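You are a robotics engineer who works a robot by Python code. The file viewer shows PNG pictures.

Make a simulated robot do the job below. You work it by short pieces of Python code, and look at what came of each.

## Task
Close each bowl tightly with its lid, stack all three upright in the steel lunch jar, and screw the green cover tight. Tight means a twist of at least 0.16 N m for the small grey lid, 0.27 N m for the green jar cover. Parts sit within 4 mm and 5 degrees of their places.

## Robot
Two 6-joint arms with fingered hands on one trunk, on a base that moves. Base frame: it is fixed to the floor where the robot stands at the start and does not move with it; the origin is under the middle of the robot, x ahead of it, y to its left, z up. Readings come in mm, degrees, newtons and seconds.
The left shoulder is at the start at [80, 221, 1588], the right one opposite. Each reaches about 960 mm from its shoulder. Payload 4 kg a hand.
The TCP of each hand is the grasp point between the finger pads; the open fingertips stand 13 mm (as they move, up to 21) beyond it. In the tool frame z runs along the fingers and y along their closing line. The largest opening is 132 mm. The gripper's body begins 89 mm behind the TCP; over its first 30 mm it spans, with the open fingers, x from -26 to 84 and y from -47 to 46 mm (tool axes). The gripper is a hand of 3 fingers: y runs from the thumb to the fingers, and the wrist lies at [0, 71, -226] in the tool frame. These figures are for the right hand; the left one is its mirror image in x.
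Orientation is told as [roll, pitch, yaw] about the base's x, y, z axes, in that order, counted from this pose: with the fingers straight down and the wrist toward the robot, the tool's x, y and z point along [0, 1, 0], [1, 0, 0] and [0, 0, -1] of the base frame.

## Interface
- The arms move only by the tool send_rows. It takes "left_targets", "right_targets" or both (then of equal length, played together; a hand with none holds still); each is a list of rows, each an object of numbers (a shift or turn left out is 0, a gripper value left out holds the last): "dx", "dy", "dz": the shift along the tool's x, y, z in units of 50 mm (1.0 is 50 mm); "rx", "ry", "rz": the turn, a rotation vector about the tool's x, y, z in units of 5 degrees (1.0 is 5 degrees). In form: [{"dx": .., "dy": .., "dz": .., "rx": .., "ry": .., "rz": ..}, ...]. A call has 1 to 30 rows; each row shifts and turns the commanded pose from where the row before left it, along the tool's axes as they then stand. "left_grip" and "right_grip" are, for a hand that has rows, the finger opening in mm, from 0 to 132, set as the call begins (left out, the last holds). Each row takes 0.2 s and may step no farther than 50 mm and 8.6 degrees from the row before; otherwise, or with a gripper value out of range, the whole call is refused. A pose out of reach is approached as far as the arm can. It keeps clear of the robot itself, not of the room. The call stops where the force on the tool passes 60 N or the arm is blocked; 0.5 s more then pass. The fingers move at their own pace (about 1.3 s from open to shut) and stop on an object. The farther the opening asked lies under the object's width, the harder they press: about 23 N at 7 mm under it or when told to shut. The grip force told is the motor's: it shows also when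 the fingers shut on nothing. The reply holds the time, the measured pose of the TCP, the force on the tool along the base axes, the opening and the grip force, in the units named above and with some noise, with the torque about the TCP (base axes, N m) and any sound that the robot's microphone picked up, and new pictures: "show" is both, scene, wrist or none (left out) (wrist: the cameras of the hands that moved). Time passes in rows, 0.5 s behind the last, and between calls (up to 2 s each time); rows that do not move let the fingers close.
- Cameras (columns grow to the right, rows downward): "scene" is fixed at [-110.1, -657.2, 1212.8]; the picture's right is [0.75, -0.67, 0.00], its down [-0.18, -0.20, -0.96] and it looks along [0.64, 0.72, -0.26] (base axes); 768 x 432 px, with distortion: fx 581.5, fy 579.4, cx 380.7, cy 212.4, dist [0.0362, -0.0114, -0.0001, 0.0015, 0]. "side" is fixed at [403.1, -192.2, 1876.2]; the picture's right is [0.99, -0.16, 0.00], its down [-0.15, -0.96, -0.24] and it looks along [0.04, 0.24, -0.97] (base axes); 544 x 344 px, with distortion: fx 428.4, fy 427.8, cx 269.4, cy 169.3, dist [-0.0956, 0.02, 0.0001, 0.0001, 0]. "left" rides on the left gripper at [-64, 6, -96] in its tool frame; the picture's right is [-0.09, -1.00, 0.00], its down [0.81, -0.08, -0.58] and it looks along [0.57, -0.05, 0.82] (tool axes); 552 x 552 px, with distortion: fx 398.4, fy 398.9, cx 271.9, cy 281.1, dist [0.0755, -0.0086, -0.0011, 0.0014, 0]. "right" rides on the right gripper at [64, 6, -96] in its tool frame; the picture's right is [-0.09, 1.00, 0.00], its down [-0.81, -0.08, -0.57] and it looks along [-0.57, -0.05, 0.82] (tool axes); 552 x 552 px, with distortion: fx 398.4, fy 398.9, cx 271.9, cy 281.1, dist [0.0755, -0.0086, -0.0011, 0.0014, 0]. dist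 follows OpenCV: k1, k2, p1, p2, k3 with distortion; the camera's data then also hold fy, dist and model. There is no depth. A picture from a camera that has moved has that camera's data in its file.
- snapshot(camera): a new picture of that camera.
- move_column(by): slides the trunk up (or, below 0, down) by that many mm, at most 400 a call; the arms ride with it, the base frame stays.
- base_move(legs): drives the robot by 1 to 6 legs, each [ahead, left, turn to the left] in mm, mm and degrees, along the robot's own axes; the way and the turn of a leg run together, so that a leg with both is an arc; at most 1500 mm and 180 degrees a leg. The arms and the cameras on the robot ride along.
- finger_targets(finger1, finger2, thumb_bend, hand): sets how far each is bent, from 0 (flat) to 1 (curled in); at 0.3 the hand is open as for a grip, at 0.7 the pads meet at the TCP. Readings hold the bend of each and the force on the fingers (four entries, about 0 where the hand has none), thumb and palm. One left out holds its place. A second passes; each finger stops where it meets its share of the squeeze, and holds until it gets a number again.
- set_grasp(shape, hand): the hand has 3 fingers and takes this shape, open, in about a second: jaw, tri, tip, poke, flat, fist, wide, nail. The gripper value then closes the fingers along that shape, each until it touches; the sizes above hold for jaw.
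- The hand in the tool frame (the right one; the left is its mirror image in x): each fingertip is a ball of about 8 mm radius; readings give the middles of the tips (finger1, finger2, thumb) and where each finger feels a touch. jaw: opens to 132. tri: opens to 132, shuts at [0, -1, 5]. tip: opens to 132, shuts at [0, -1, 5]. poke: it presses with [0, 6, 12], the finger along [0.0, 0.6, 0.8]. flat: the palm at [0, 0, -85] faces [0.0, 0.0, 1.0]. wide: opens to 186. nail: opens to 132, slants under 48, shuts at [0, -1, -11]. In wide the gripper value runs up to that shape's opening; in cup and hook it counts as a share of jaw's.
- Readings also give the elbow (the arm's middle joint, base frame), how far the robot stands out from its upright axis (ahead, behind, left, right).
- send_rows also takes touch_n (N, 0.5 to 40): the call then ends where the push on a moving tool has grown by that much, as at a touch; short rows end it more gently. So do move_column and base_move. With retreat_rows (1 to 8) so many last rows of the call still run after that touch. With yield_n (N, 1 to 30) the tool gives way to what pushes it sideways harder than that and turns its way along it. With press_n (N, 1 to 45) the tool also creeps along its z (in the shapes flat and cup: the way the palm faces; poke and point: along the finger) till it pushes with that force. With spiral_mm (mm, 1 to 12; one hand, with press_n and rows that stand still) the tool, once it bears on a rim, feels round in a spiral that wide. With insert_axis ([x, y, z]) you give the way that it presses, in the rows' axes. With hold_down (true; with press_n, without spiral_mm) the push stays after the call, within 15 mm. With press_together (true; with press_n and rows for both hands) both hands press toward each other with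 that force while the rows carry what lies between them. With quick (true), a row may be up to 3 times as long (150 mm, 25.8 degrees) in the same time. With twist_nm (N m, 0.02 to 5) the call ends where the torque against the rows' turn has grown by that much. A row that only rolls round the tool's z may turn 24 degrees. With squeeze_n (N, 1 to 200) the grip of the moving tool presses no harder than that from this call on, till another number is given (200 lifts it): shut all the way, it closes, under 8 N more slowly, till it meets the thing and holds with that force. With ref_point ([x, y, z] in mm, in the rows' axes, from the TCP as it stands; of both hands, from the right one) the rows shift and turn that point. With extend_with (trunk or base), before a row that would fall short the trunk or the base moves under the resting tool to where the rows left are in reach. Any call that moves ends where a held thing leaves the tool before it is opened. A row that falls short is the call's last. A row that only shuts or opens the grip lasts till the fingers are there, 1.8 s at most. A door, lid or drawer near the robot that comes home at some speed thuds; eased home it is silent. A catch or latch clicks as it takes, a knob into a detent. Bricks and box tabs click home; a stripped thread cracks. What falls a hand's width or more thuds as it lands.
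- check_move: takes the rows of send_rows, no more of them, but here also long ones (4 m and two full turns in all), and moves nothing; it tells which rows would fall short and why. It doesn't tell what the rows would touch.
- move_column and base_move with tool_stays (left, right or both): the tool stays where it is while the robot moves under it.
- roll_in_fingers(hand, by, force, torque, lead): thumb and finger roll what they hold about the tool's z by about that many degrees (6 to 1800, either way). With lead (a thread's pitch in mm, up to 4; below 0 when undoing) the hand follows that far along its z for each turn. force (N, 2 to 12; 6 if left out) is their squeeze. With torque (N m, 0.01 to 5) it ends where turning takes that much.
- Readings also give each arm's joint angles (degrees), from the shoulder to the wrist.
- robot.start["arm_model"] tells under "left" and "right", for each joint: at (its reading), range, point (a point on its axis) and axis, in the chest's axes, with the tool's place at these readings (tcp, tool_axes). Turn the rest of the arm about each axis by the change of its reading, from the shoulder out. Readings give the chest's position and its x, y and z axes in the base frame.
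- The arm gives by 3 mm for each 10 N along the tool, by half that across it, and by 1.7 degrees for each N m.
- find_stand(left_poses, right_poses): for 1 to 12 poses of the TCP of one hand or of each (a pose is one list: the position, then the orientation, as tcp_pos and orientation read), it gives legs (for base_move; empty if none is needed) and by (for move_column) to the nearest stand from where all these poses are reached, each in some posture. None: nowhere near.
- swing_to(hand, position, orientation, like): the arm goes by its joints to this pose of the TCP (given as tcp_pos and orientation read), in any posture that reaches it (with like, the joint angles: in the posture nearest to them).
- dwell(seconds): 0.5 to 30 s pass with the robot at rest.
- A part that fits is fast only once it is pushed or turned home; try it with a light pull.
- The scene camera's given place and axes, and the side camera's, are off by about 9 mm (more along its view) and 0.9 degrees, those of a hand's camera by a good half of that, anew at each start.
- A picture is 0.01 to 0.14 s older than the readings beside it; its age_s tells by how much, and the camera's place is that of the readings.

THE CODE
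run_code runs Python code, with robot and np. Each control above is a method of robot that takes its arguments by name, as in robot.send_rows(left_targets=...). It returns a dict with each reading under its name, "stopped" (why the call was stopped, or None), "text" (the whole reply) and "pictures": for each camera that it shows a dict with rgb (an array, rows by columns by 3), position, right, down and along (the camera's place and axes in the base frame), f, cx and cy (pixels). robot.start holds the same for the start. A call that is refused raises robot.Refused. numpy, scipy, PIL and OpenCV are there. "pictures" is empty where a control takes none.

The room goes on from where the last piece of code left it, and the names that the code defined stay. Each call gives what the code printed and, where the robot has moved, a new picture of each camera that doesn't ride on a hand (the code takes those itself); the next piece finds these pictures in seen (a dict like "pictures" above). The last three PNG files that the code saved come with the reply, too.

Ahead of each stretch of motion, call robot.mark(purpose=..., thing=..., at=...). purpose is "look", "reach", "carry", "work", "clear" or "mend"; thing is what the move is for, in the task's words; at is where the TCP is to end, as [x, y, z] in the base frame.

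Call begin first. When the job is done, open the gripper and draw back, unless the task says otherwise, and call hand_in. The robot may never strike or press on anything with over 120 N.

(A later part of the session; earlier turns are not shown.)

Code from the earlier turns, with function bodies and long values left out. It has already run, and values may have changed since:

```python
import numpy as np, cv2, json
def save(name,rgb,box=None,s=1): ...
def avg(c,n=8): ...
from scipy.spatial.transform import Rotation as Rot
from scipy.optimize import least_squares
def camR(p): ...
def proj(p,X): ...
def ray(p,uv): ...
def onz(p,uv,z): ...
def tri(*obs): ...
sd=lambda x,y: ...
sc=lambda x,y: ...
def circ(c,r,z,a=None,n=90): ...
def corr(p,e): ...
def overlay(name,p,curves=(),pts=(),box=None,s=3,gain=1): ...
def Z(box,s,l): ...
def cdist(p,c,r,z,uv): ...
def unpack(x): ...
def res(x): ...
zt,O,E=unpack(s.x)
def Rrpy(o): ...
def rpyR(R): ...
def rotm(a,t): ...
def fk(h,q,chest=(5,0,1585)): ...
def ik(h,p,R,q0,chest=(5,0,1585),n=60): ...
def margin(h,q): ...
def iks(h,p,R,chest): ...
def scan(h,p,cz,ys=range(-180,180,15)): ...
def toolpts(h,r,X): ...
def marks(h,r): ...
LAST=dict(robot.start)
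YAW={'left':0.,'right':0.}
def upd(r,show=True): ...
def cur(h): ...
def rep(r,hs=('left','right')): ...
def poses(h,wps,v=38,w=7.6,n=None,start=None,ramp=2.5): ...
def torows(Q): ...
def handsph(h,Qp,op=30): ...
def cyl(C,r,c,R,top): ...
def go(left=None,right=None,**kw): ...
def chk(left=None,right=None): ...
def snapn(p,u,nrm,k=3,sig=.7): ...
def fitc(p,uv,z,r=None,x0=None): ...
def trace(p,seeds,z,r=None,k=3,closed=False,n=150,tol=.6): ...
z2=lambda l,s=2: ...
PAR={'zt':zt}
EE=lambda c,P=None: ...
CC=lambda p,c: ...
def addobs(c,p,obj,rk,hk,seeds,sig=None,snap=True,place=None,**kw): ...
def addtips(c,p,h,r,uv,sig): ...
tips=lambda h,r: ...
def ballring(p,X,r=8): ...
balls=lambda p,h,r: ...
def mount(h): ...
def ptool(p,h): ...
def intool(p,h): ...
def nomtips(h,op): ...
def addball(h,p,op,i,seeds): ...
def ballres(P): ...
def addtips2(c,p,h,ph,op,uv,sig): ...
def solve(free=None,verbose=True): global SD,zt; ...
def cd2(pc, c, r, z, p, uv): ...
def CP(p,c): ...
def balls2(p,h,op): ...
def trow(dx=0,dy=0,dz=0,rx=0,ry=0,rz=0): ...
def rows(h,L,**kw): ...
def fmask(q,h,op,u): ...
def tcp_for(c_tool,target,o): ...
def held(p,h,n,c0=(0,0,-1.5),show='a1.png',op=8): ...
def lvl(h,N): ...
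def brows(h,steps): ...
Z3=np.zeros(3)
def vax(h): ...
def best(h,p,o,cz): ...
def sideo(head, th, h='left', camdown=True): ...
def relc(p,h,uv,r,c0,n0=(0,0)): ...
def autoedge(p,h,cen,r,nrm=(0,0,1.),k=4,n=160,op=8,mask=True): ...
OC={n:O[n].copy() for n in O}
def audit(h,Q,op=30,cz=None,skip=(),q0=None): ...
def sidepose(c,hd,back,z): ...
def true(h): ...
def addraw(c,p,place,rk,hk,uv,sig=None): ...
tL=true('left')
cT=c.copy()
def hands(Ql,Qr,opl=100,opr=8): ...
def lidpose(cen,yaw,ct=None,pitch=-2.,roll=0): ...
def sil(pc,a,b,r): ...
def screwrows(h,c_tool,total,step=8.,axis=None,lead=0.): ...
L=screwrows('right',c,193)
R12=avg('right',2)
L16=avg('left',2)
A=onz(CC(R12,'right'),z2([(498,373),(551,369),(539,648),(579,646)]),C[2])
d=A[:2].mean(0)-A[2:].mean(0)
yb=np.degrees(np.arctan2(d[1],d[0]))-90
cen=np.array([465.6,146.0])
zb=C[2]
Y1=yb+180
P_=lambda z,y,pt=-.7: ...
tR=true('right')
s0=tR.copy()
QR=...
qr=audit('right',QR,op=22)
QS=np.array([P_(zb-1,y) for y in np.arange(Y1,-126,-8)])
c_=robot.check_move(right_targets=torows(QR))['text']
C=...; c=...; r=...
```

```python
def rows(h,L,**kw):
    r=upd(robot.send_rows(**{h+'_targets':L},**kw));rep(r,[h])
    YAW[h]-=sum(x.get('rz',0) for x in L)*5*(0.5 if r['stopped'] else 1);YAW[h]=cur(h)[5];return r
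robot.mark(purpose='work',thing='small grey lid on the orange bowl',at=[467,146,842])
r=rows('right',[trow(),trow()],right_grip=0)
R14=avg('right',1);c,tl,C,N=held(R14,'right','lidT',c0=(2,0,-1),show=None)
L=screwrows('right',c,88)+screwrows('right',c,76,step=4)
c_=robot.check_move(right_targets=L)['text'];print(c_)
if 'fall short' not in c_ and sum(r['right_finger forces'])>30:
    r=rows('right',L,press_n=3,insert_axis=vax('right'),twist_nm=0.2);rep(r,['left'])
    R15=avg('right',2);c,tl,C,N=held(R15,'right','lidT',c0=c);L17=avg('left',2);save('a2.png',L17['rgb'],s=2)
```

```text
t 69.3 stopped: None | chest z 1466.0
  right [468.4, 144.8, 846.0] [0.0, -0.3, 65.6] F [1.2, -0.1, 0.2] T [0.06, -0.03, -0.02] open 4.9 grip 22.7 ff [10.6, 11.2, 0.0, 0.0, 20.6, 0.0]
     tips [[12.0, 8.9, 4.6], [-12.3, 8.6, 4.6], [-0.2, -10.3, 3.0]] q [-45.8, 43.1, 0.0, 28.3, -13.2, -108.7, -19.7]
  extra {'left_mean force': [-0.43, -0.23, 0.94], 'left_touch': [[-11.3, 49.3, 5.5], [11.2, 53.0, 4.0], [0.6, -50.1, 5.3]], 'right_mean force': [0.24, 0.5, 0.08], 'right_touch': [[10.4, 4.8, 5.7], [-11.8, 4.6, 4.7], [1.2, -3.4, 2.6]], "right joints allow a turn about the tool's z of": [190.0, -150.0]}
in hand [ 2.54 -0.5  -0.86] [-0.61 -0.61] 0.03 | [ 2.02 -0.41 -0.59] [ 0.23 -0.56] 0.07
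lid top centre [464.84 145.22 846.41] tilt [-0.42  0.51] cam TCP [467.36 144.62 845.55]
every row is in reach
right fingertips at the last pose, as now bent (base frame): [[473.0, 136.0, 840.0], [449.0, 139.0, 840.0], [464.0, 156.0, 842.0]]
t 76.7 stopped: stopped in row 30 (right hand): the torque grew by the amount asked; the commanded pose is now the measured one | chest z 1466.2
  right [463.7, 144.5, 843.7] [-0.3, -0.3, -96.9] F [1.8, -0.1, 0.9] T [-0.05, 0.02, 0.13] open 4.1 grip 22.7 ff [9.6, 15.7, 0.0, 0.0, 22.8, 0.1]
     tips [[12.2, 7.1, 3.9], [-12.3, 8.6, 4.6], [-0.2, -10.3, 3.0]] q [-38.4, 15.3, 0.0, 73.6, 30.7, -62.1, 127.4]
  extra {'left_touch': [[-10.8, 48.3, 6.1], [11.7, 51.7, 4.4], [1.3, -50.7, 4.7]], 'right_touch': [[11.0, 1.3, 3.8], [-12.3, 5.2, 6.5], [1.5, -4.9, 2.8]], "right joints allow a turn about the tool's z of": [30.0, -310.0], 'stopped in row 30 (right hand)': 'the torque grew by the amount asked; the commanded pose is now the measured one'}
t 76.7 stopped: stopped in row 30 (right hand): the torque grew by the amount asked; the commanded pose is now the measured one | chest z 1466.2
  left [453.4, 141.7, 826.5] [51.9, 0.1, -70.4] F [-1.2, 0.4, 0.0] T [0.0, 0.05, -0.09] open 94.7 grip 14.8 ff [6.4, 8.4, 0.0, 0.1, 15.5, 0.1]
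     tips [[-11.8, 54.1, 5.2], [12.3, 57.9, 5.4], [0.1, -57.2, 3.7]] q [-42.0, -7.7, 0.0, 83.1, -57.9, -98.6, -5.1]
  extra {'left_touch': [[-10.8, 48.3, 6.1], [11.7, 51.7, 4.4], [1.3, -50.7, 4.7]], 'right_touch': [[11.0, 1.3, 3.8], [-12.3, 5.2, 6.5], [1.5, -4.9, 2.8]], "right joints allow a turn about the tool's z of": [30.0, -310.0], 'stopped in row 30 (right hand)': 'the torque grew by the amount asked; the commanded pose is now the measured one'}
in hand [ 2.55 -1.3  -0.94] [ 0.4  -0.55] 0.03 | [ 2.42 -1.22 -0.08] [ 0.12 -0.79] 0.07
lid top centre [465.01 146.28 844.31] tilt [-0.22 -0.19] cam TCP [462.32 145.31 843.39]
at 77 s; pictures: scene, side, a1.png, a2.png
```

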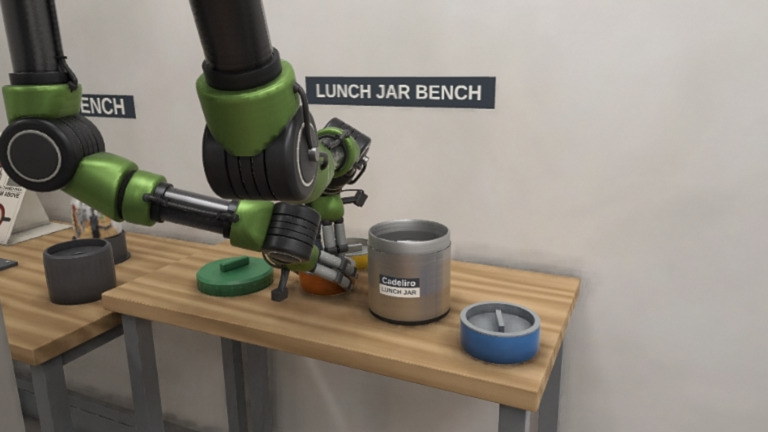

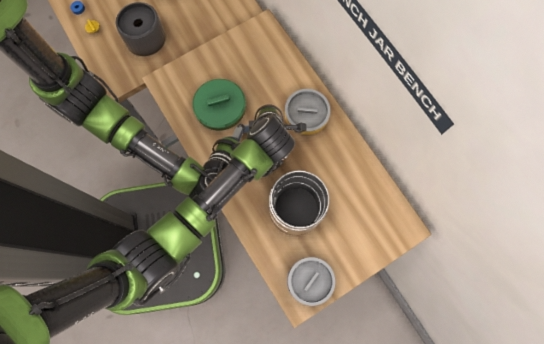

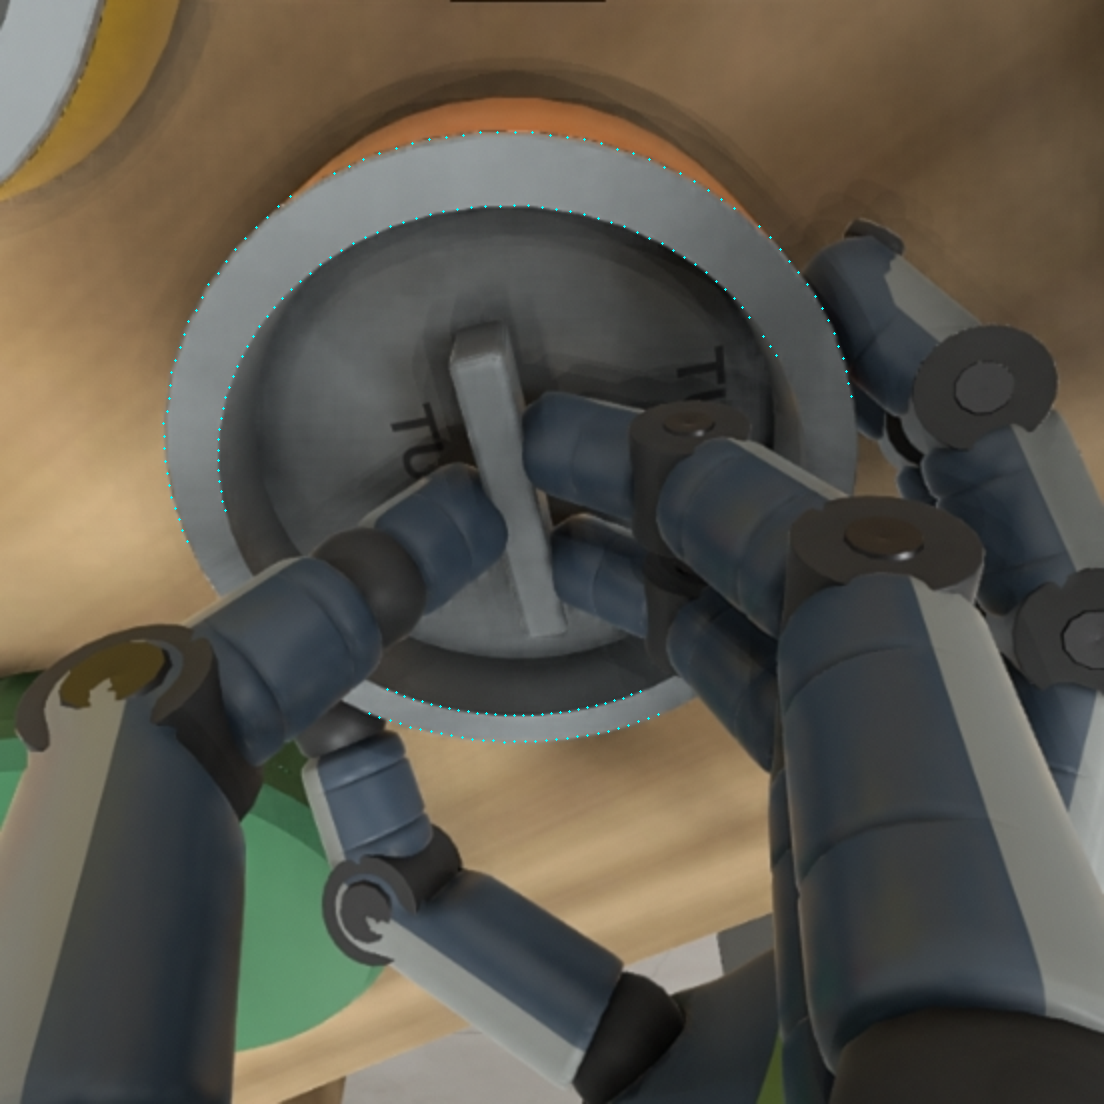

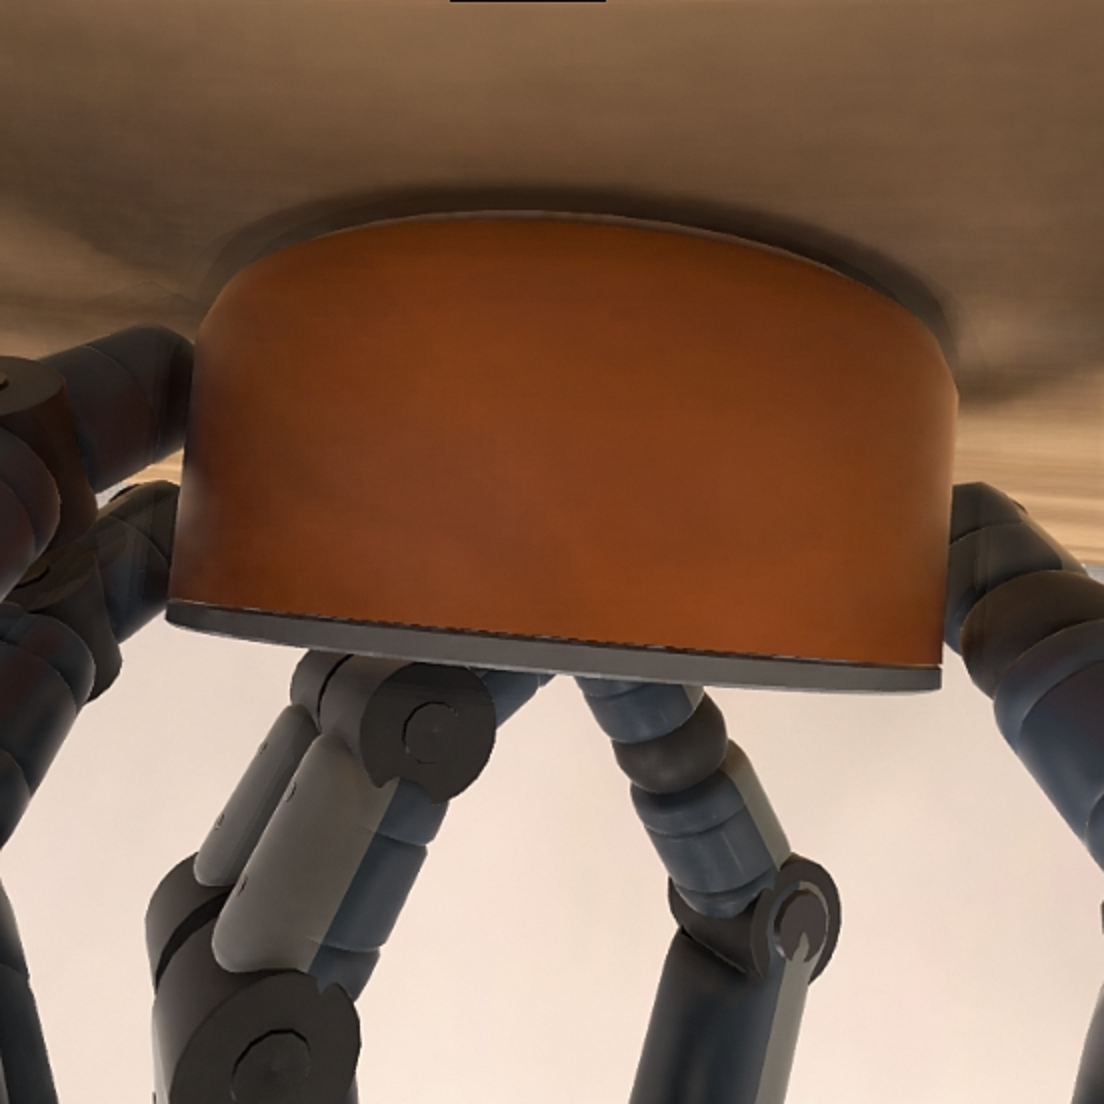

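```python
def baryaw(p,h,pts,z):
    A=onz(CC(p,h),z2(pts),z);d=A[:2].mean(0)-A[2:].mean(0);return np.degrees(np.arctan2(d[1],d[0]))-90
print('bar yaw',baryaw(R15,'right',[(451,366),(507,355),(529,637),(567,630)],C[2]))
r=rows('right',screwrows('right',c,7.5,step=1.5),twist_nm=0.15);rep(r,['left'])
r=upd(robot.dwell(seconds=0.5));print(r['right_wrist_torque'],r['left_wrist_torque'],r['right_wrist_force'],r.get('heard'))
R16=avg('right',2);c,tl,C,N=held(R16,'right','lidT',c0=c)
```

```text
bar yaw -91.43586934805545
t 79.0 stopped: None | chest z 1466.3
  right [463.2, 145.4, 842.1] [-0.5, -0.2, -104.1] F [1.2, -2.0, 1.8] T [-0.05, 0.05, 0.27] open 4.4 grip 22.4 ff [8.4, 20.8, 0.0, 0.0, 23.0, 0.1]
     tips [[12.2, 7.1, 3.9], [-11.8, 9.9, 6.3], [-0.2, -10.3, 3.0]] q [-39.1, 14.5, 0.0, 74.6, 26.9, -58.6, 135.6]
  extra {'left_touch': [[-11.2, 48.2, 5.9], [11.0, 51.3, 3.4], [1.3, -51.1, 5.2]], 'right_touch': [[10.7, 2.2, 4.4], [-12.2, 6.4, 6.8], [0.5, -5.2, 2.4]], "right joints allow a turn about the tool's z of": [20.0, -320.0]}
t 79.0 stopped: None | chest z 1466.3
  left [453.6, 141.8, 826.4] [51.9, 0.1, -70.5] F [-1.1, 2.4, 0.1] T [0.02, 0.02, -0.22] open 94.3 grip 14.7 ff [6.0, 8.2, 0.0, 0.0, 15.5, 0.1]
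     tips [[-11.8, 54.1, 5.2], [12.0, 56.3, 5.5], [0.1, -57.2, 3.7]] q [-41.9, -7.7, 0.0, 83.1, -57.9, -98.5, -5.1]
  extra {'left_touch': [[-11.2, 48.2, 5.9], [11.0, 51.3, 3.4], [1.3, -51.1, 5.2]], 'right_touch': [[10.7, 2.2, 4.4], [-12.2, 6.4, 6.8], [0.5, -5.2, 2.4]], "right joints allow a turn about the tool's z of": [20.0, -320.0]}
[-0.09, 0.04, 0.28] [0.05, 0.04, -0.22] [0.7, -3.0, 0.9] None
in hand [ 2.39 -1.3  -0.95] [ 0.47 -0.47] 0.03 | [ 2.24 -1.24  0.1 ] [-0.04 -0.74] 0.06
lid top centre [464.3  146.06 843.68] tilt [-0.1  -0.21] cam TCP [461.66 145.37 842.76]
at 80 s; pictures: scene, side, a1.png
```

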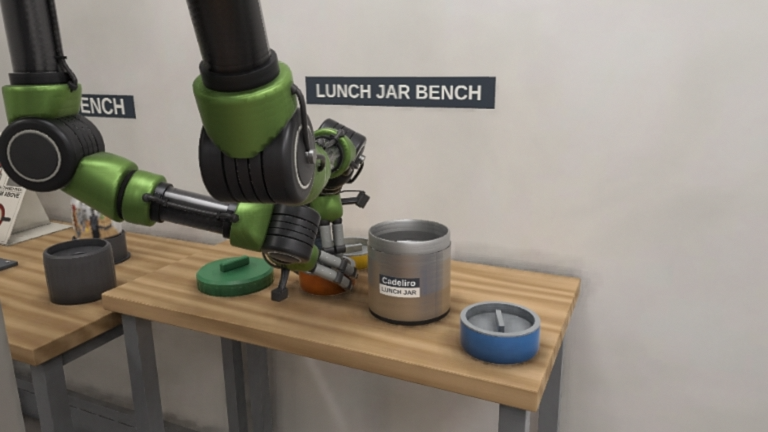

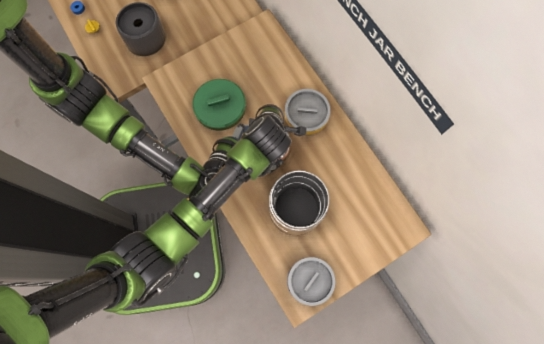

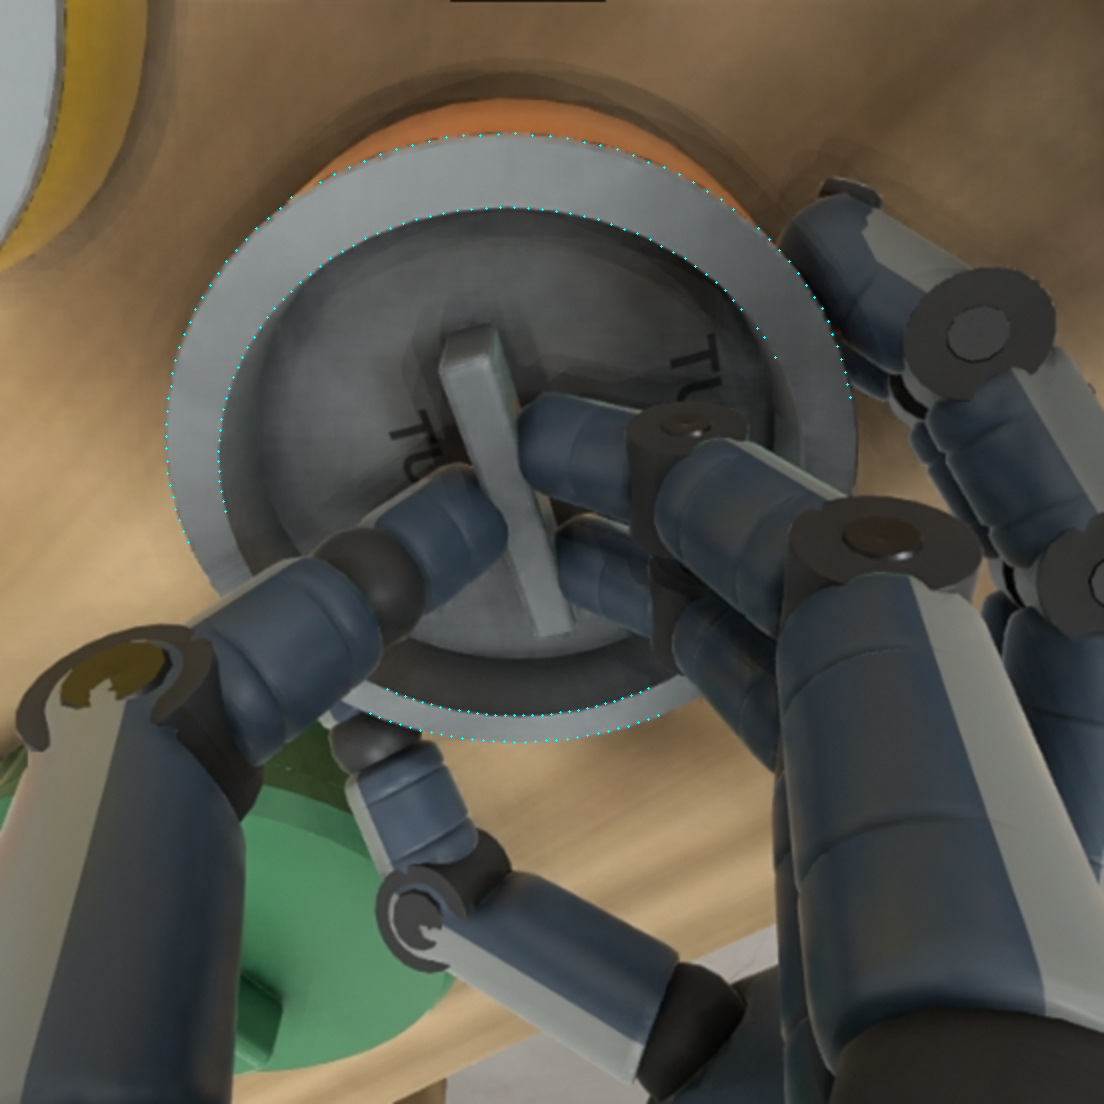

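```python
np.set_printoptions(precision=1)
tL=true('left');tR=true('right');print(tL,tR);cO=c.copy()
JAR=np.r_[O['jar'][:2],zt+PAR['jar.h']]
TJ=lidpose(JAR+[0,0,40+14],-116,ct=cO,pitch=-1.5)
QR=poses('right',[(tR[0]+4,tR[1]-1,885,0,-.5,-103),(474,120,965,0,-1,-106),(487,65,1003,0,-1.5,-110),(TJ[0]-2,TJ[1]+15,1003,0,-1.5,-115),TJ],start=tR,v=34)
QL=poses('left',[(412,128,848,50,0,-71),(395,160,890,40,0,-80)],start=tL,n=len(QR)-1)
QR=np.r_[QR[:1],QR[:1],QR];QL=np.r_[QL[:1],QL,QL[-1:]]
OC['orange']=np.array([465,146,52,40.]);audit('left',QL,op=122);del OC['orange'];audit('right',QR,op=8)
print('hands',[hands(a,[b],opl=122) for a,b in zip(QL,QR)])
print('bowl-jar',[round(max(np.linalg.norm(q[:2]-JAR[:2])-120,q[2]-39-JAR[2])) for q in QR])
print('bowl-left',[round(float((lambda C_,r_:np.where((C_[:,2]+r_>b[2]-39)&(C_[:,2]-r_<b[2]+1),np.linalg.norm(C_[:,:2]-b[:2],axis=1)-52-r_,99).min())(*handsph('left',a,122)))) for a,b in zip(QL,QR)])
c_=robot.check_move(left_targets=torows(QL),right_targets=torows(QR))['text'];print(c_)
```

```text
[455.5 140.6 827.4  51.8   0.  -70.7] [ 461.7  145.4  842.8   -0.4   -0.2 -104. ]
left 13 rows; margins [16, 16, 15, 13, 11, 9, 8, 8, 9, 10, 12, 13, 14, 14] q end [ -40.  -21.  112.  -53. -101.  -30.] max dq 4
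   clear {'table': 3, 'jar': 28, 'green': 16, 'orange': 7}
right 13 rows; margins [36, 36, 36, 35, 34, 32, 29, 27, 26, 26, 27, 26, 25, 26] q end [-19.   9. 108.  26. -88. 141.] max dq 5
   clear {'table': 26, 'jar': 39, 'yellow': 57}
hands [19.2, 19.2, 22.4, 29.1, 42.8, 61.6, 74.2, 80.6, 88.5, 98.0, 108.3, 127.8, 145.3, 148.5]
bowl-jar [60, 60, 60, 60, 58, 54, 44, 29, 13, 25, 25, 25, 23, 14]
bowl-left [7, 7, 7, 9, 15, 25, 38, 58, 70, 83, 96, 99, 99, 99]
every row is in reach
left fingertips at the last pose, as now bent (base frame): [[398.0, 106.0, 877.0], [416.0, 107.0, 892.0], [386.0, 217.0, 886.0]]
right fingertips at the last pose, as now bent (base frame): [[509.0, -41.0, 987.0], [486.0, -33.0, 985.0], [506.0, -20.0, 987.0]]
at 80 s; pictures: scene, side
```

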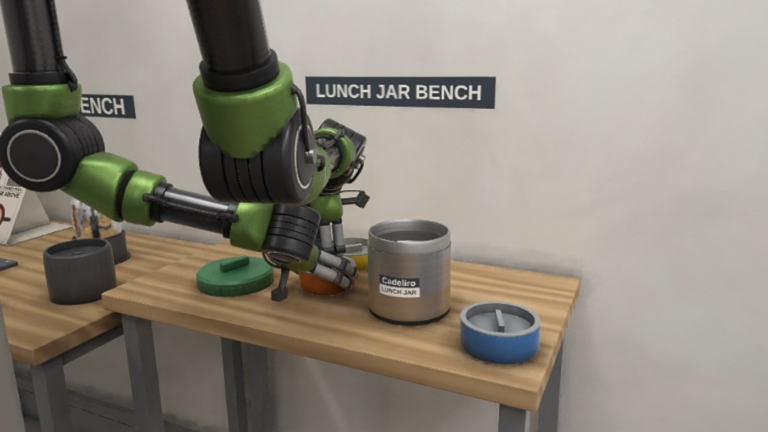

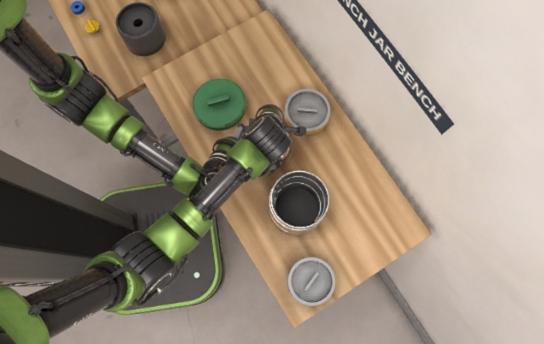

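```python
QR=poses('right',[(tR[0]+4,tR[1]-1,885,0,-.5,-103),(472,128,972,0,-1,-106),(486,70,1007,0,-1.5,-110),(TJ[0]-2,TJ[1]+15,1004,0,-1.5,-115),TJ],start=tR,v=33)
QL=poses('left',[(412,128,848,50,0,-71),(395,160,890,40,0,-80)],start=tL,n=len(QR)-1)
QR=np.r_[QR[:1],QR[:1],QR];QL=np.r_[QL[:1],QL,QL[-1:]]
print('bowl-jar',[round(max(np.linalg.norm(q[:2]-JAR[:2])-120,q[2]-39-JAR[2])) for q in QR])
robot.mark(purpose='carry',thing='orange bowl into the steel lunch jar',at=[505,-29,852])
r=go(QL,QR,left_grip=122);rep(r)
R17=avg('right',2);c,tl,C,N=held(R17,'right','lidT',c0=cO);print(JAR)
S6=avg('scene',6);save('a2.png',S6['rgb'],box=(340,130,490,330),s=5)
```

```text
bowl-jar [60, 60, 60, 60, 58, 55, 49, 37, 20, 29, 29, 28, 23, 14]
t 84.2 stopped: None | chest z 1466.3
  left [395.1, 158.7, 888.3] [40.3, 0.1, -79.6] F [-0.3, 1.4, -0.4] T [0.0, 0.03, -0.03] open 121.4 grip 0.1 ff [0.0, 0.0, 0.0, 0.0, 0.0, 0.1]
     tips [[-11.6, 69.3, 4.9], [10.8, 68.7, 5.1], [-0.3, -69.5, 4.0]] q [-40.8, -21.3, 0.0, 110.6, -53.5, -100.6, -28.5]
  right [501.5, -28.0, 989.2] [0.3, -1.4, -116.7] F [-0.9, 0.5, -1.4] T [0.0, -0.01, 0.02] open 4.5 grip 23.3 ff [10.1, 11.7, 0.0, 0.1, 21.8, 0.0]
     tips [[12.0, 8.6, 5.8], [-12.6, 8.9, 5.4], [-0.2, -10.3, 3.0]] q [-19.1, 7.9, 0.0, 108.6, 25.5, -86.9, 141.1]
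  extra {'right_touch': [[10.6, 3.1, 4.2], [-11.5, 2.9, 5.0], [-0.2, -3.9, 2.4]], "left joints allow a turn about the tool's z of": [120.0, -210.0], "right joints allow a turn about the tool's z of": [30.0, -50.0]}
in hand [ 2.7 -0.9 -1. ] [-0.4 -2.4] 0.02 | [ 2.6 -0.9 -0.1] [-0.8 -2.5] 0.06
lid top centre [503.7 -28.1 991.2] tilt [-0.5 -0.8] cam TCP [500.9 -27.7 990.2]
[505.1 -29.2 938.7]
at 84 s; pictures: scene, side, a1.png, a2.png
```

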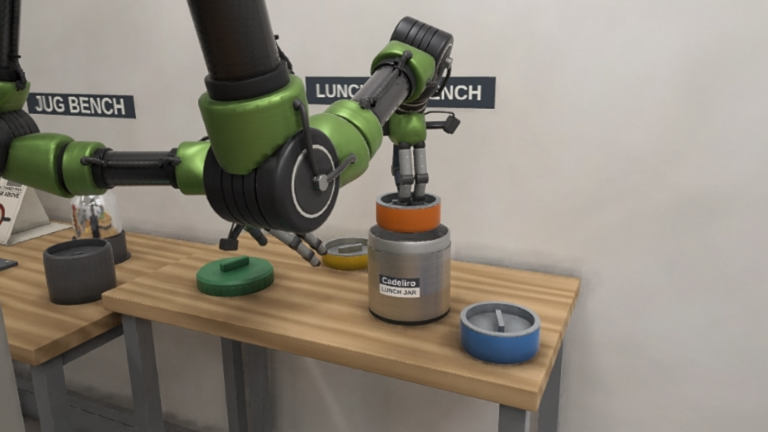

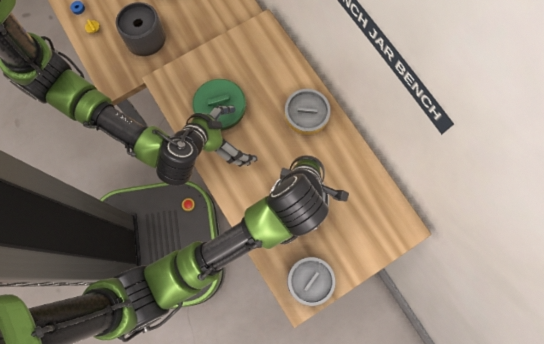

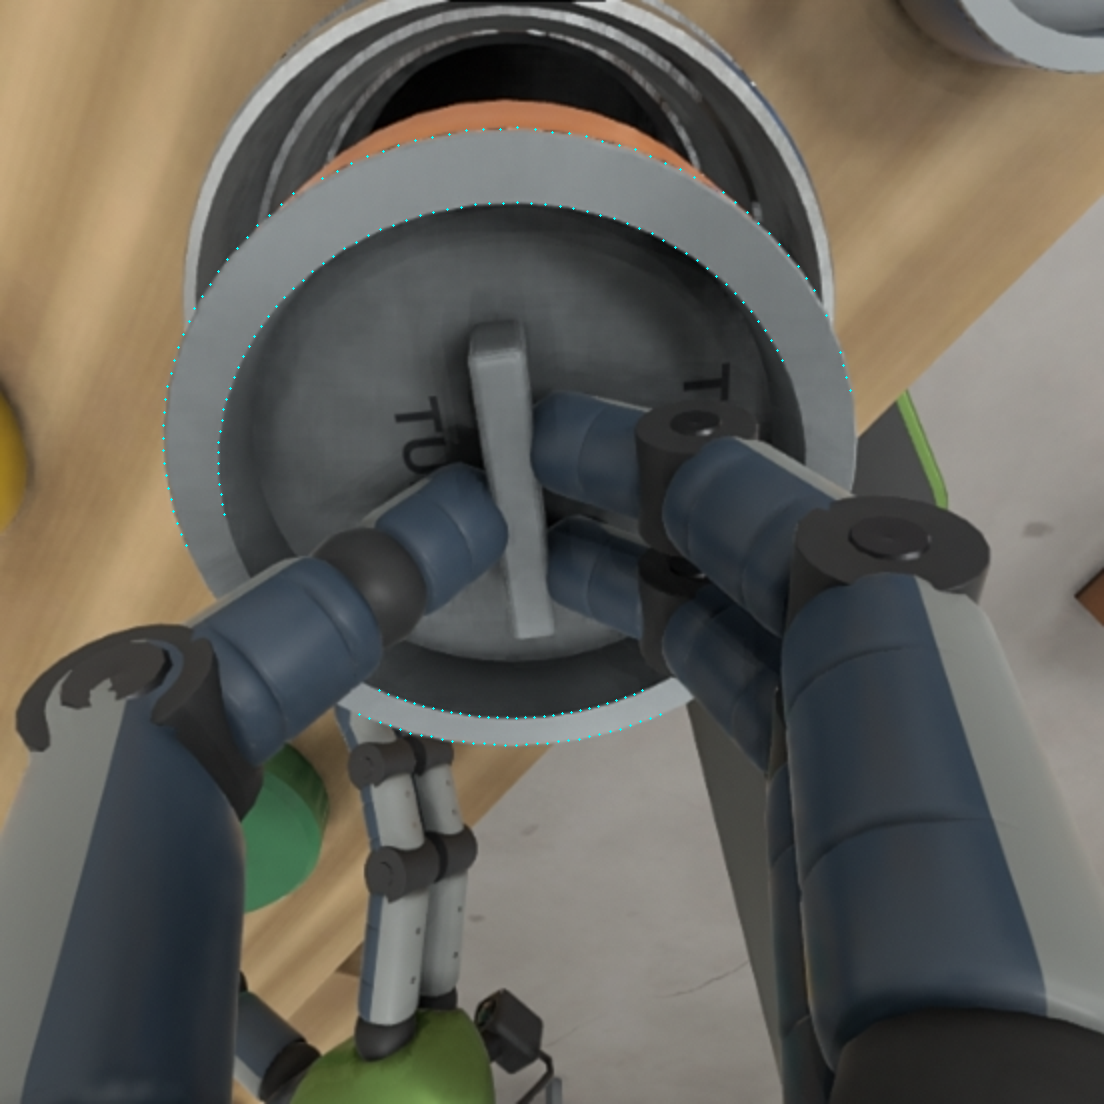

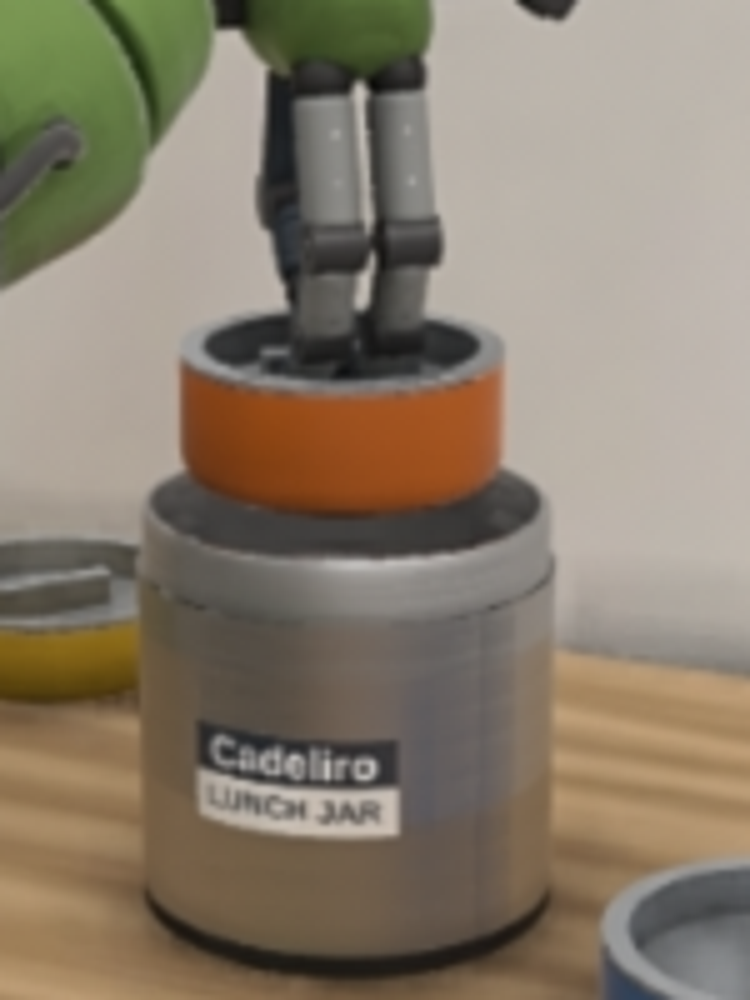

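```python
np.set_printoptions(precision=2)
pc=CC(R17,'right')
ui=trace(pc,[z2([(197,285),(210,195),(258,112),(345,32),(420,8)]),z2([(600,12),(680,42),(760,118),(808,200),(822,285)])],JAR[2],k=2)
uo=trace(pc,[z2([(186,300),(198,195),(250,102),(330,28)]),z2([(760,100),(818,195),(833,300)])],JAR[2],k=1.5)
for z in(936,938.7,941): print(z,fitc(pc,ui,z),fitc(pc,uo,z))
t,R=ptool(R17,'right');cc,tl_,rms=relc(R17,'right',ui,62.5,R.T@(JAR-t));print(t+R@cc,tl_,rms)
xj=fitc(pc,ui,JAR[2])
for nm,pts in[('step1 outer',[(260,220),(300,115),(400,38),(500,14),(600,33),(690,95)]),('step1 inner',[(272,208),(310,122),(405,48),(500,25),(600,44),(680,100)]),('step2 outer',[(325,160),(385,75),(500,32),(620,65),(695,150)]),('step2 inner',[(337,153),(392,83),(500,43),(615,74),(688,156)])]:
    uv=z2(pts);s=least_squares(lambda x:cdist(pc,xj,x[0],x[1],uv),[58,880]);print(nm,s.x,np.abs(s.fun).max())
overlay('a1.png',pc,[],[ui,uo],box=(80,0,430,180),s=4)
```

```text
936 [504.4  -27.57  64.21] [504.42 -27.58  66.29]
938.7 [505.28 -28.18  63.14] [505.3  -28.19  65.19]
941 [506.04 -28.69  62.23] [506.05 -28.7   64.25]
[505.79 -28.56 940.22] [-0.16 -1.68] 0.011115250017914004
step1 outer [ 60.29 908.11] 2.213725312223971
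step1 inner [ 58.55 907.01] 1.4819324006714594
step2 outer [ 56.55 867.62] 0.45999542492761847
step2 inner [ 54.48 868.94] 0.25271028865649575
at 84 s; pictures: a1.png
```

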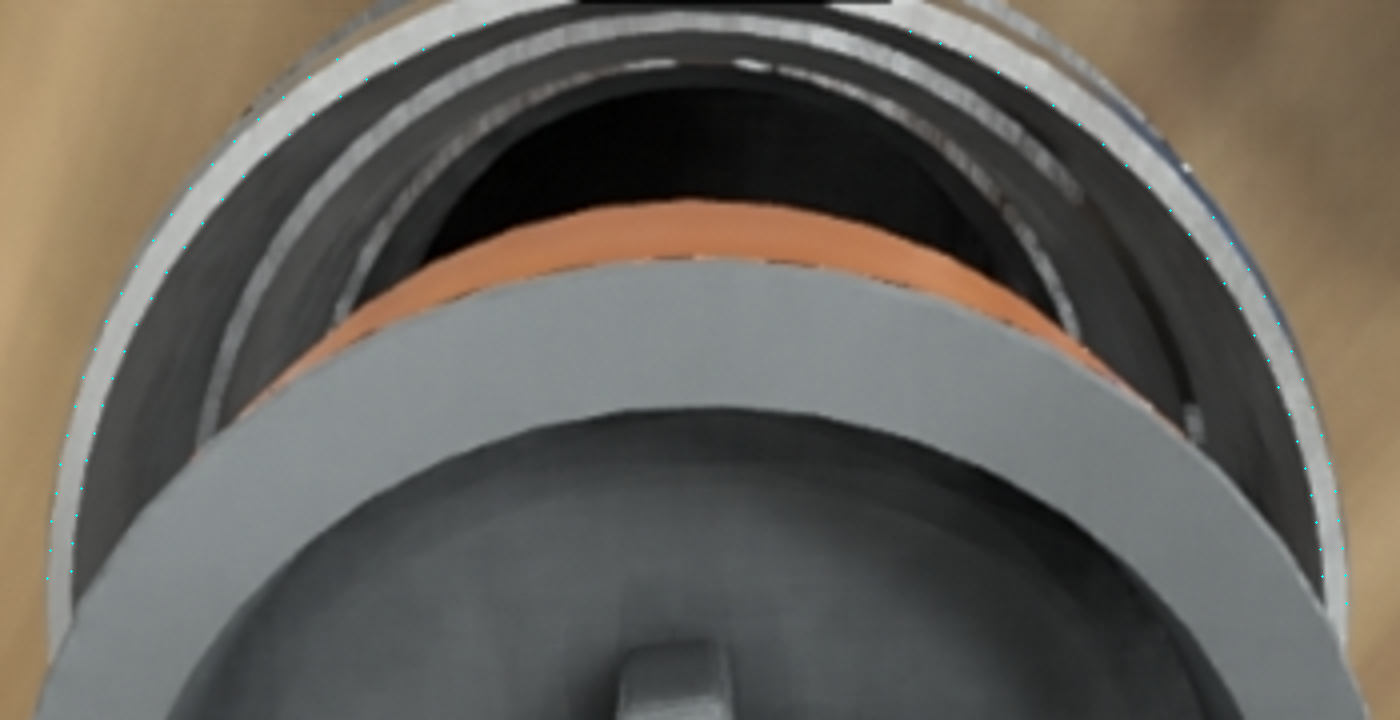

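```python
JAR=np.array([505.3,-28.4,938.7]);rv=lvl('right',N);d=JAR[:2]-C[:2];dzz=(876+40)-C[2]
w=np.array([1,2,3,3,2,1.]);w/=w.sum();w2=[.35,.35,.3,0,0,0]
r=rows('right',brows('right',[((*(d*b),dzz*a),rv*b) for a,b in zip(w,w2)]))
R18=avg('right',2);c,tl,C,N=held(R18,'right','lidT',c0=c);print('bottom centre',C-40*N)
```

```text
t 85.8 stopped: None | chest z 1466.3
  right [502.7, -29.0, 915.5] [0.2, -2.1, -116.7] F [0.9, 0.6, -0.7] T [0.0, 0.0, -0.02] open 4.5 grip 23.0 ff [10.1, 11.7, 0.0, 0.0, 21.8, 0.1]
     tips [[12.0, 8.6, 5.8], [-12.0, 8.3, 5.3], [-0.2, -10.3, 3.0]] q [-19.1, 5.6, 0.0, 98.6, 26.1, -76.3, 135.8]
  extra {'right_touch': [[10.8, 2.7, 4.9], [-12.0, 2.7, 5.3], [-0.9, -5.8, 3.0]], "right joints allow a turn about the tool's z of": [30.0, -70.0]}
in hand [ 2.63 -0.96 -0.72] [-0.68 -2.49] 0.04 | [ 1.99 -1.01  0.17] [-0.55 -2.36] 0.03
lid top centre [505.48 -29.02 915.03] tilt [ 0.1  -0.66] cam TCP [502.69 -28.71 914.33]
bottom centre [505.41 -28.56 874.99]
at 86 s; pictures: scene, side, a1.png
```

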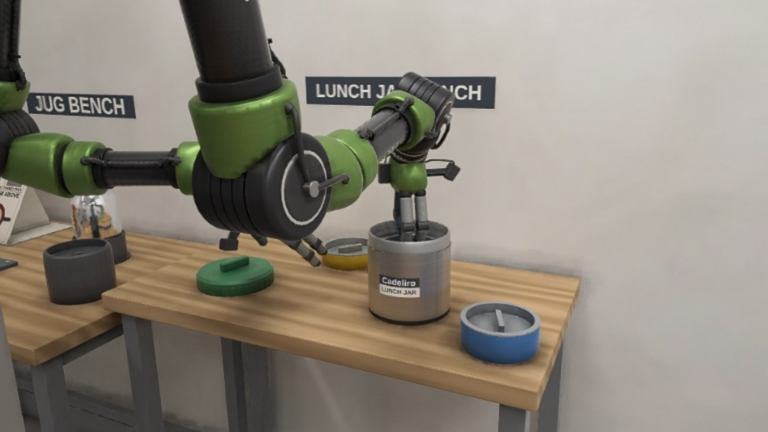

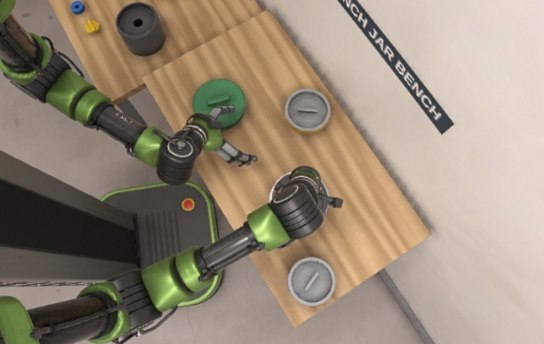

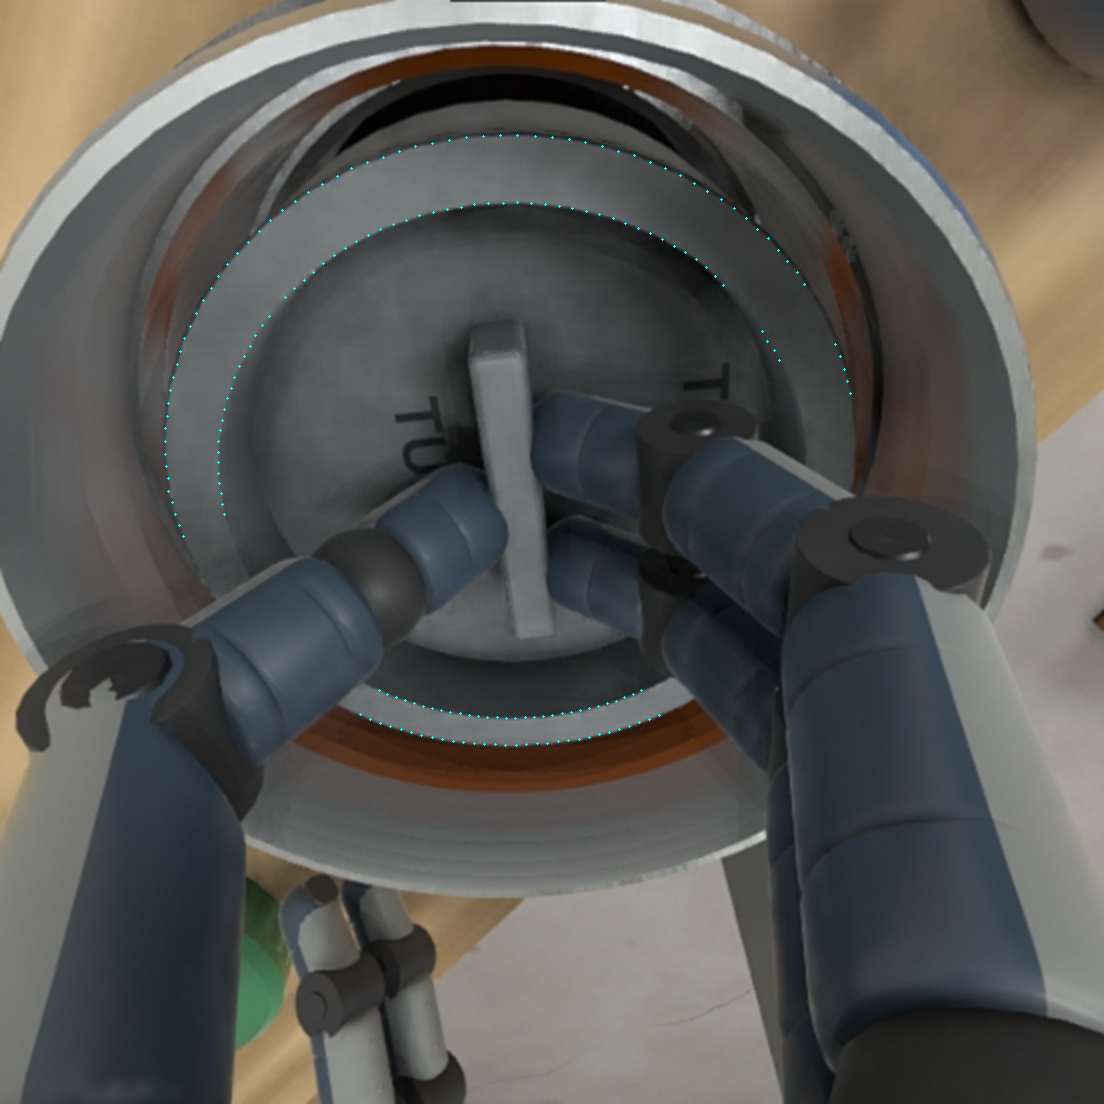

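```python
r=rows('right',brows('right',[((0,.1,-5),Z3)]*8+[((0,0,-3),Z3)]*7),touch_n=2.5)
R19=avg('right',2);c,tl,C,N=held(R19,'right','lidT',c0=c);print('bottom centre',C-40*N)
S6=avg('scene',6);save('a2.png',S6['rgb'],box=(340,130,490,330),s=5)
```

```text
t 89.2 stopped: None | chest z 1466.3
  right [502.6, -28.8, 853.2] [0.2, -2.1, -116.7] F [-0.5, 0.4, -1.9] T [0.02, -0.01, -0.01] open 4.5 grip 22.6 ff [10.1, 11.6, 0.0, 0.1, 21.9, 0.0]
     tips [[12.0, 8.6, 5.8], [-12.0, 8.3, 5.3], [-0.2, -10.3, 3.0]] q [-19.2, 5.2, 0.0, 89.0, 27.5, -67.3, 131.2]
  extra {'right_touch': [[12.0, 2.8, 5.4], [-12.1, 2.9, 5.1], [0.4, -5.0, 3.1]], "right joints allow a turn about the tool's z of": [30.0, -80.0]}
in hand [ 2.73 -0.8  -0.98] [-0.44 -2.58] 0.04 | [ 2.55 -0.87 -0.23] [-0.51 -2.53] 0.05
lid top centre [503.37 -27.5  855.63] tilt [-0.09 -0.59] cam TCP [500.56 -27.03 854.67]
bottom centre [503.44 -27.09 815.59]
at 89 s; pictures: scene, side, a1.png, a2.png
```

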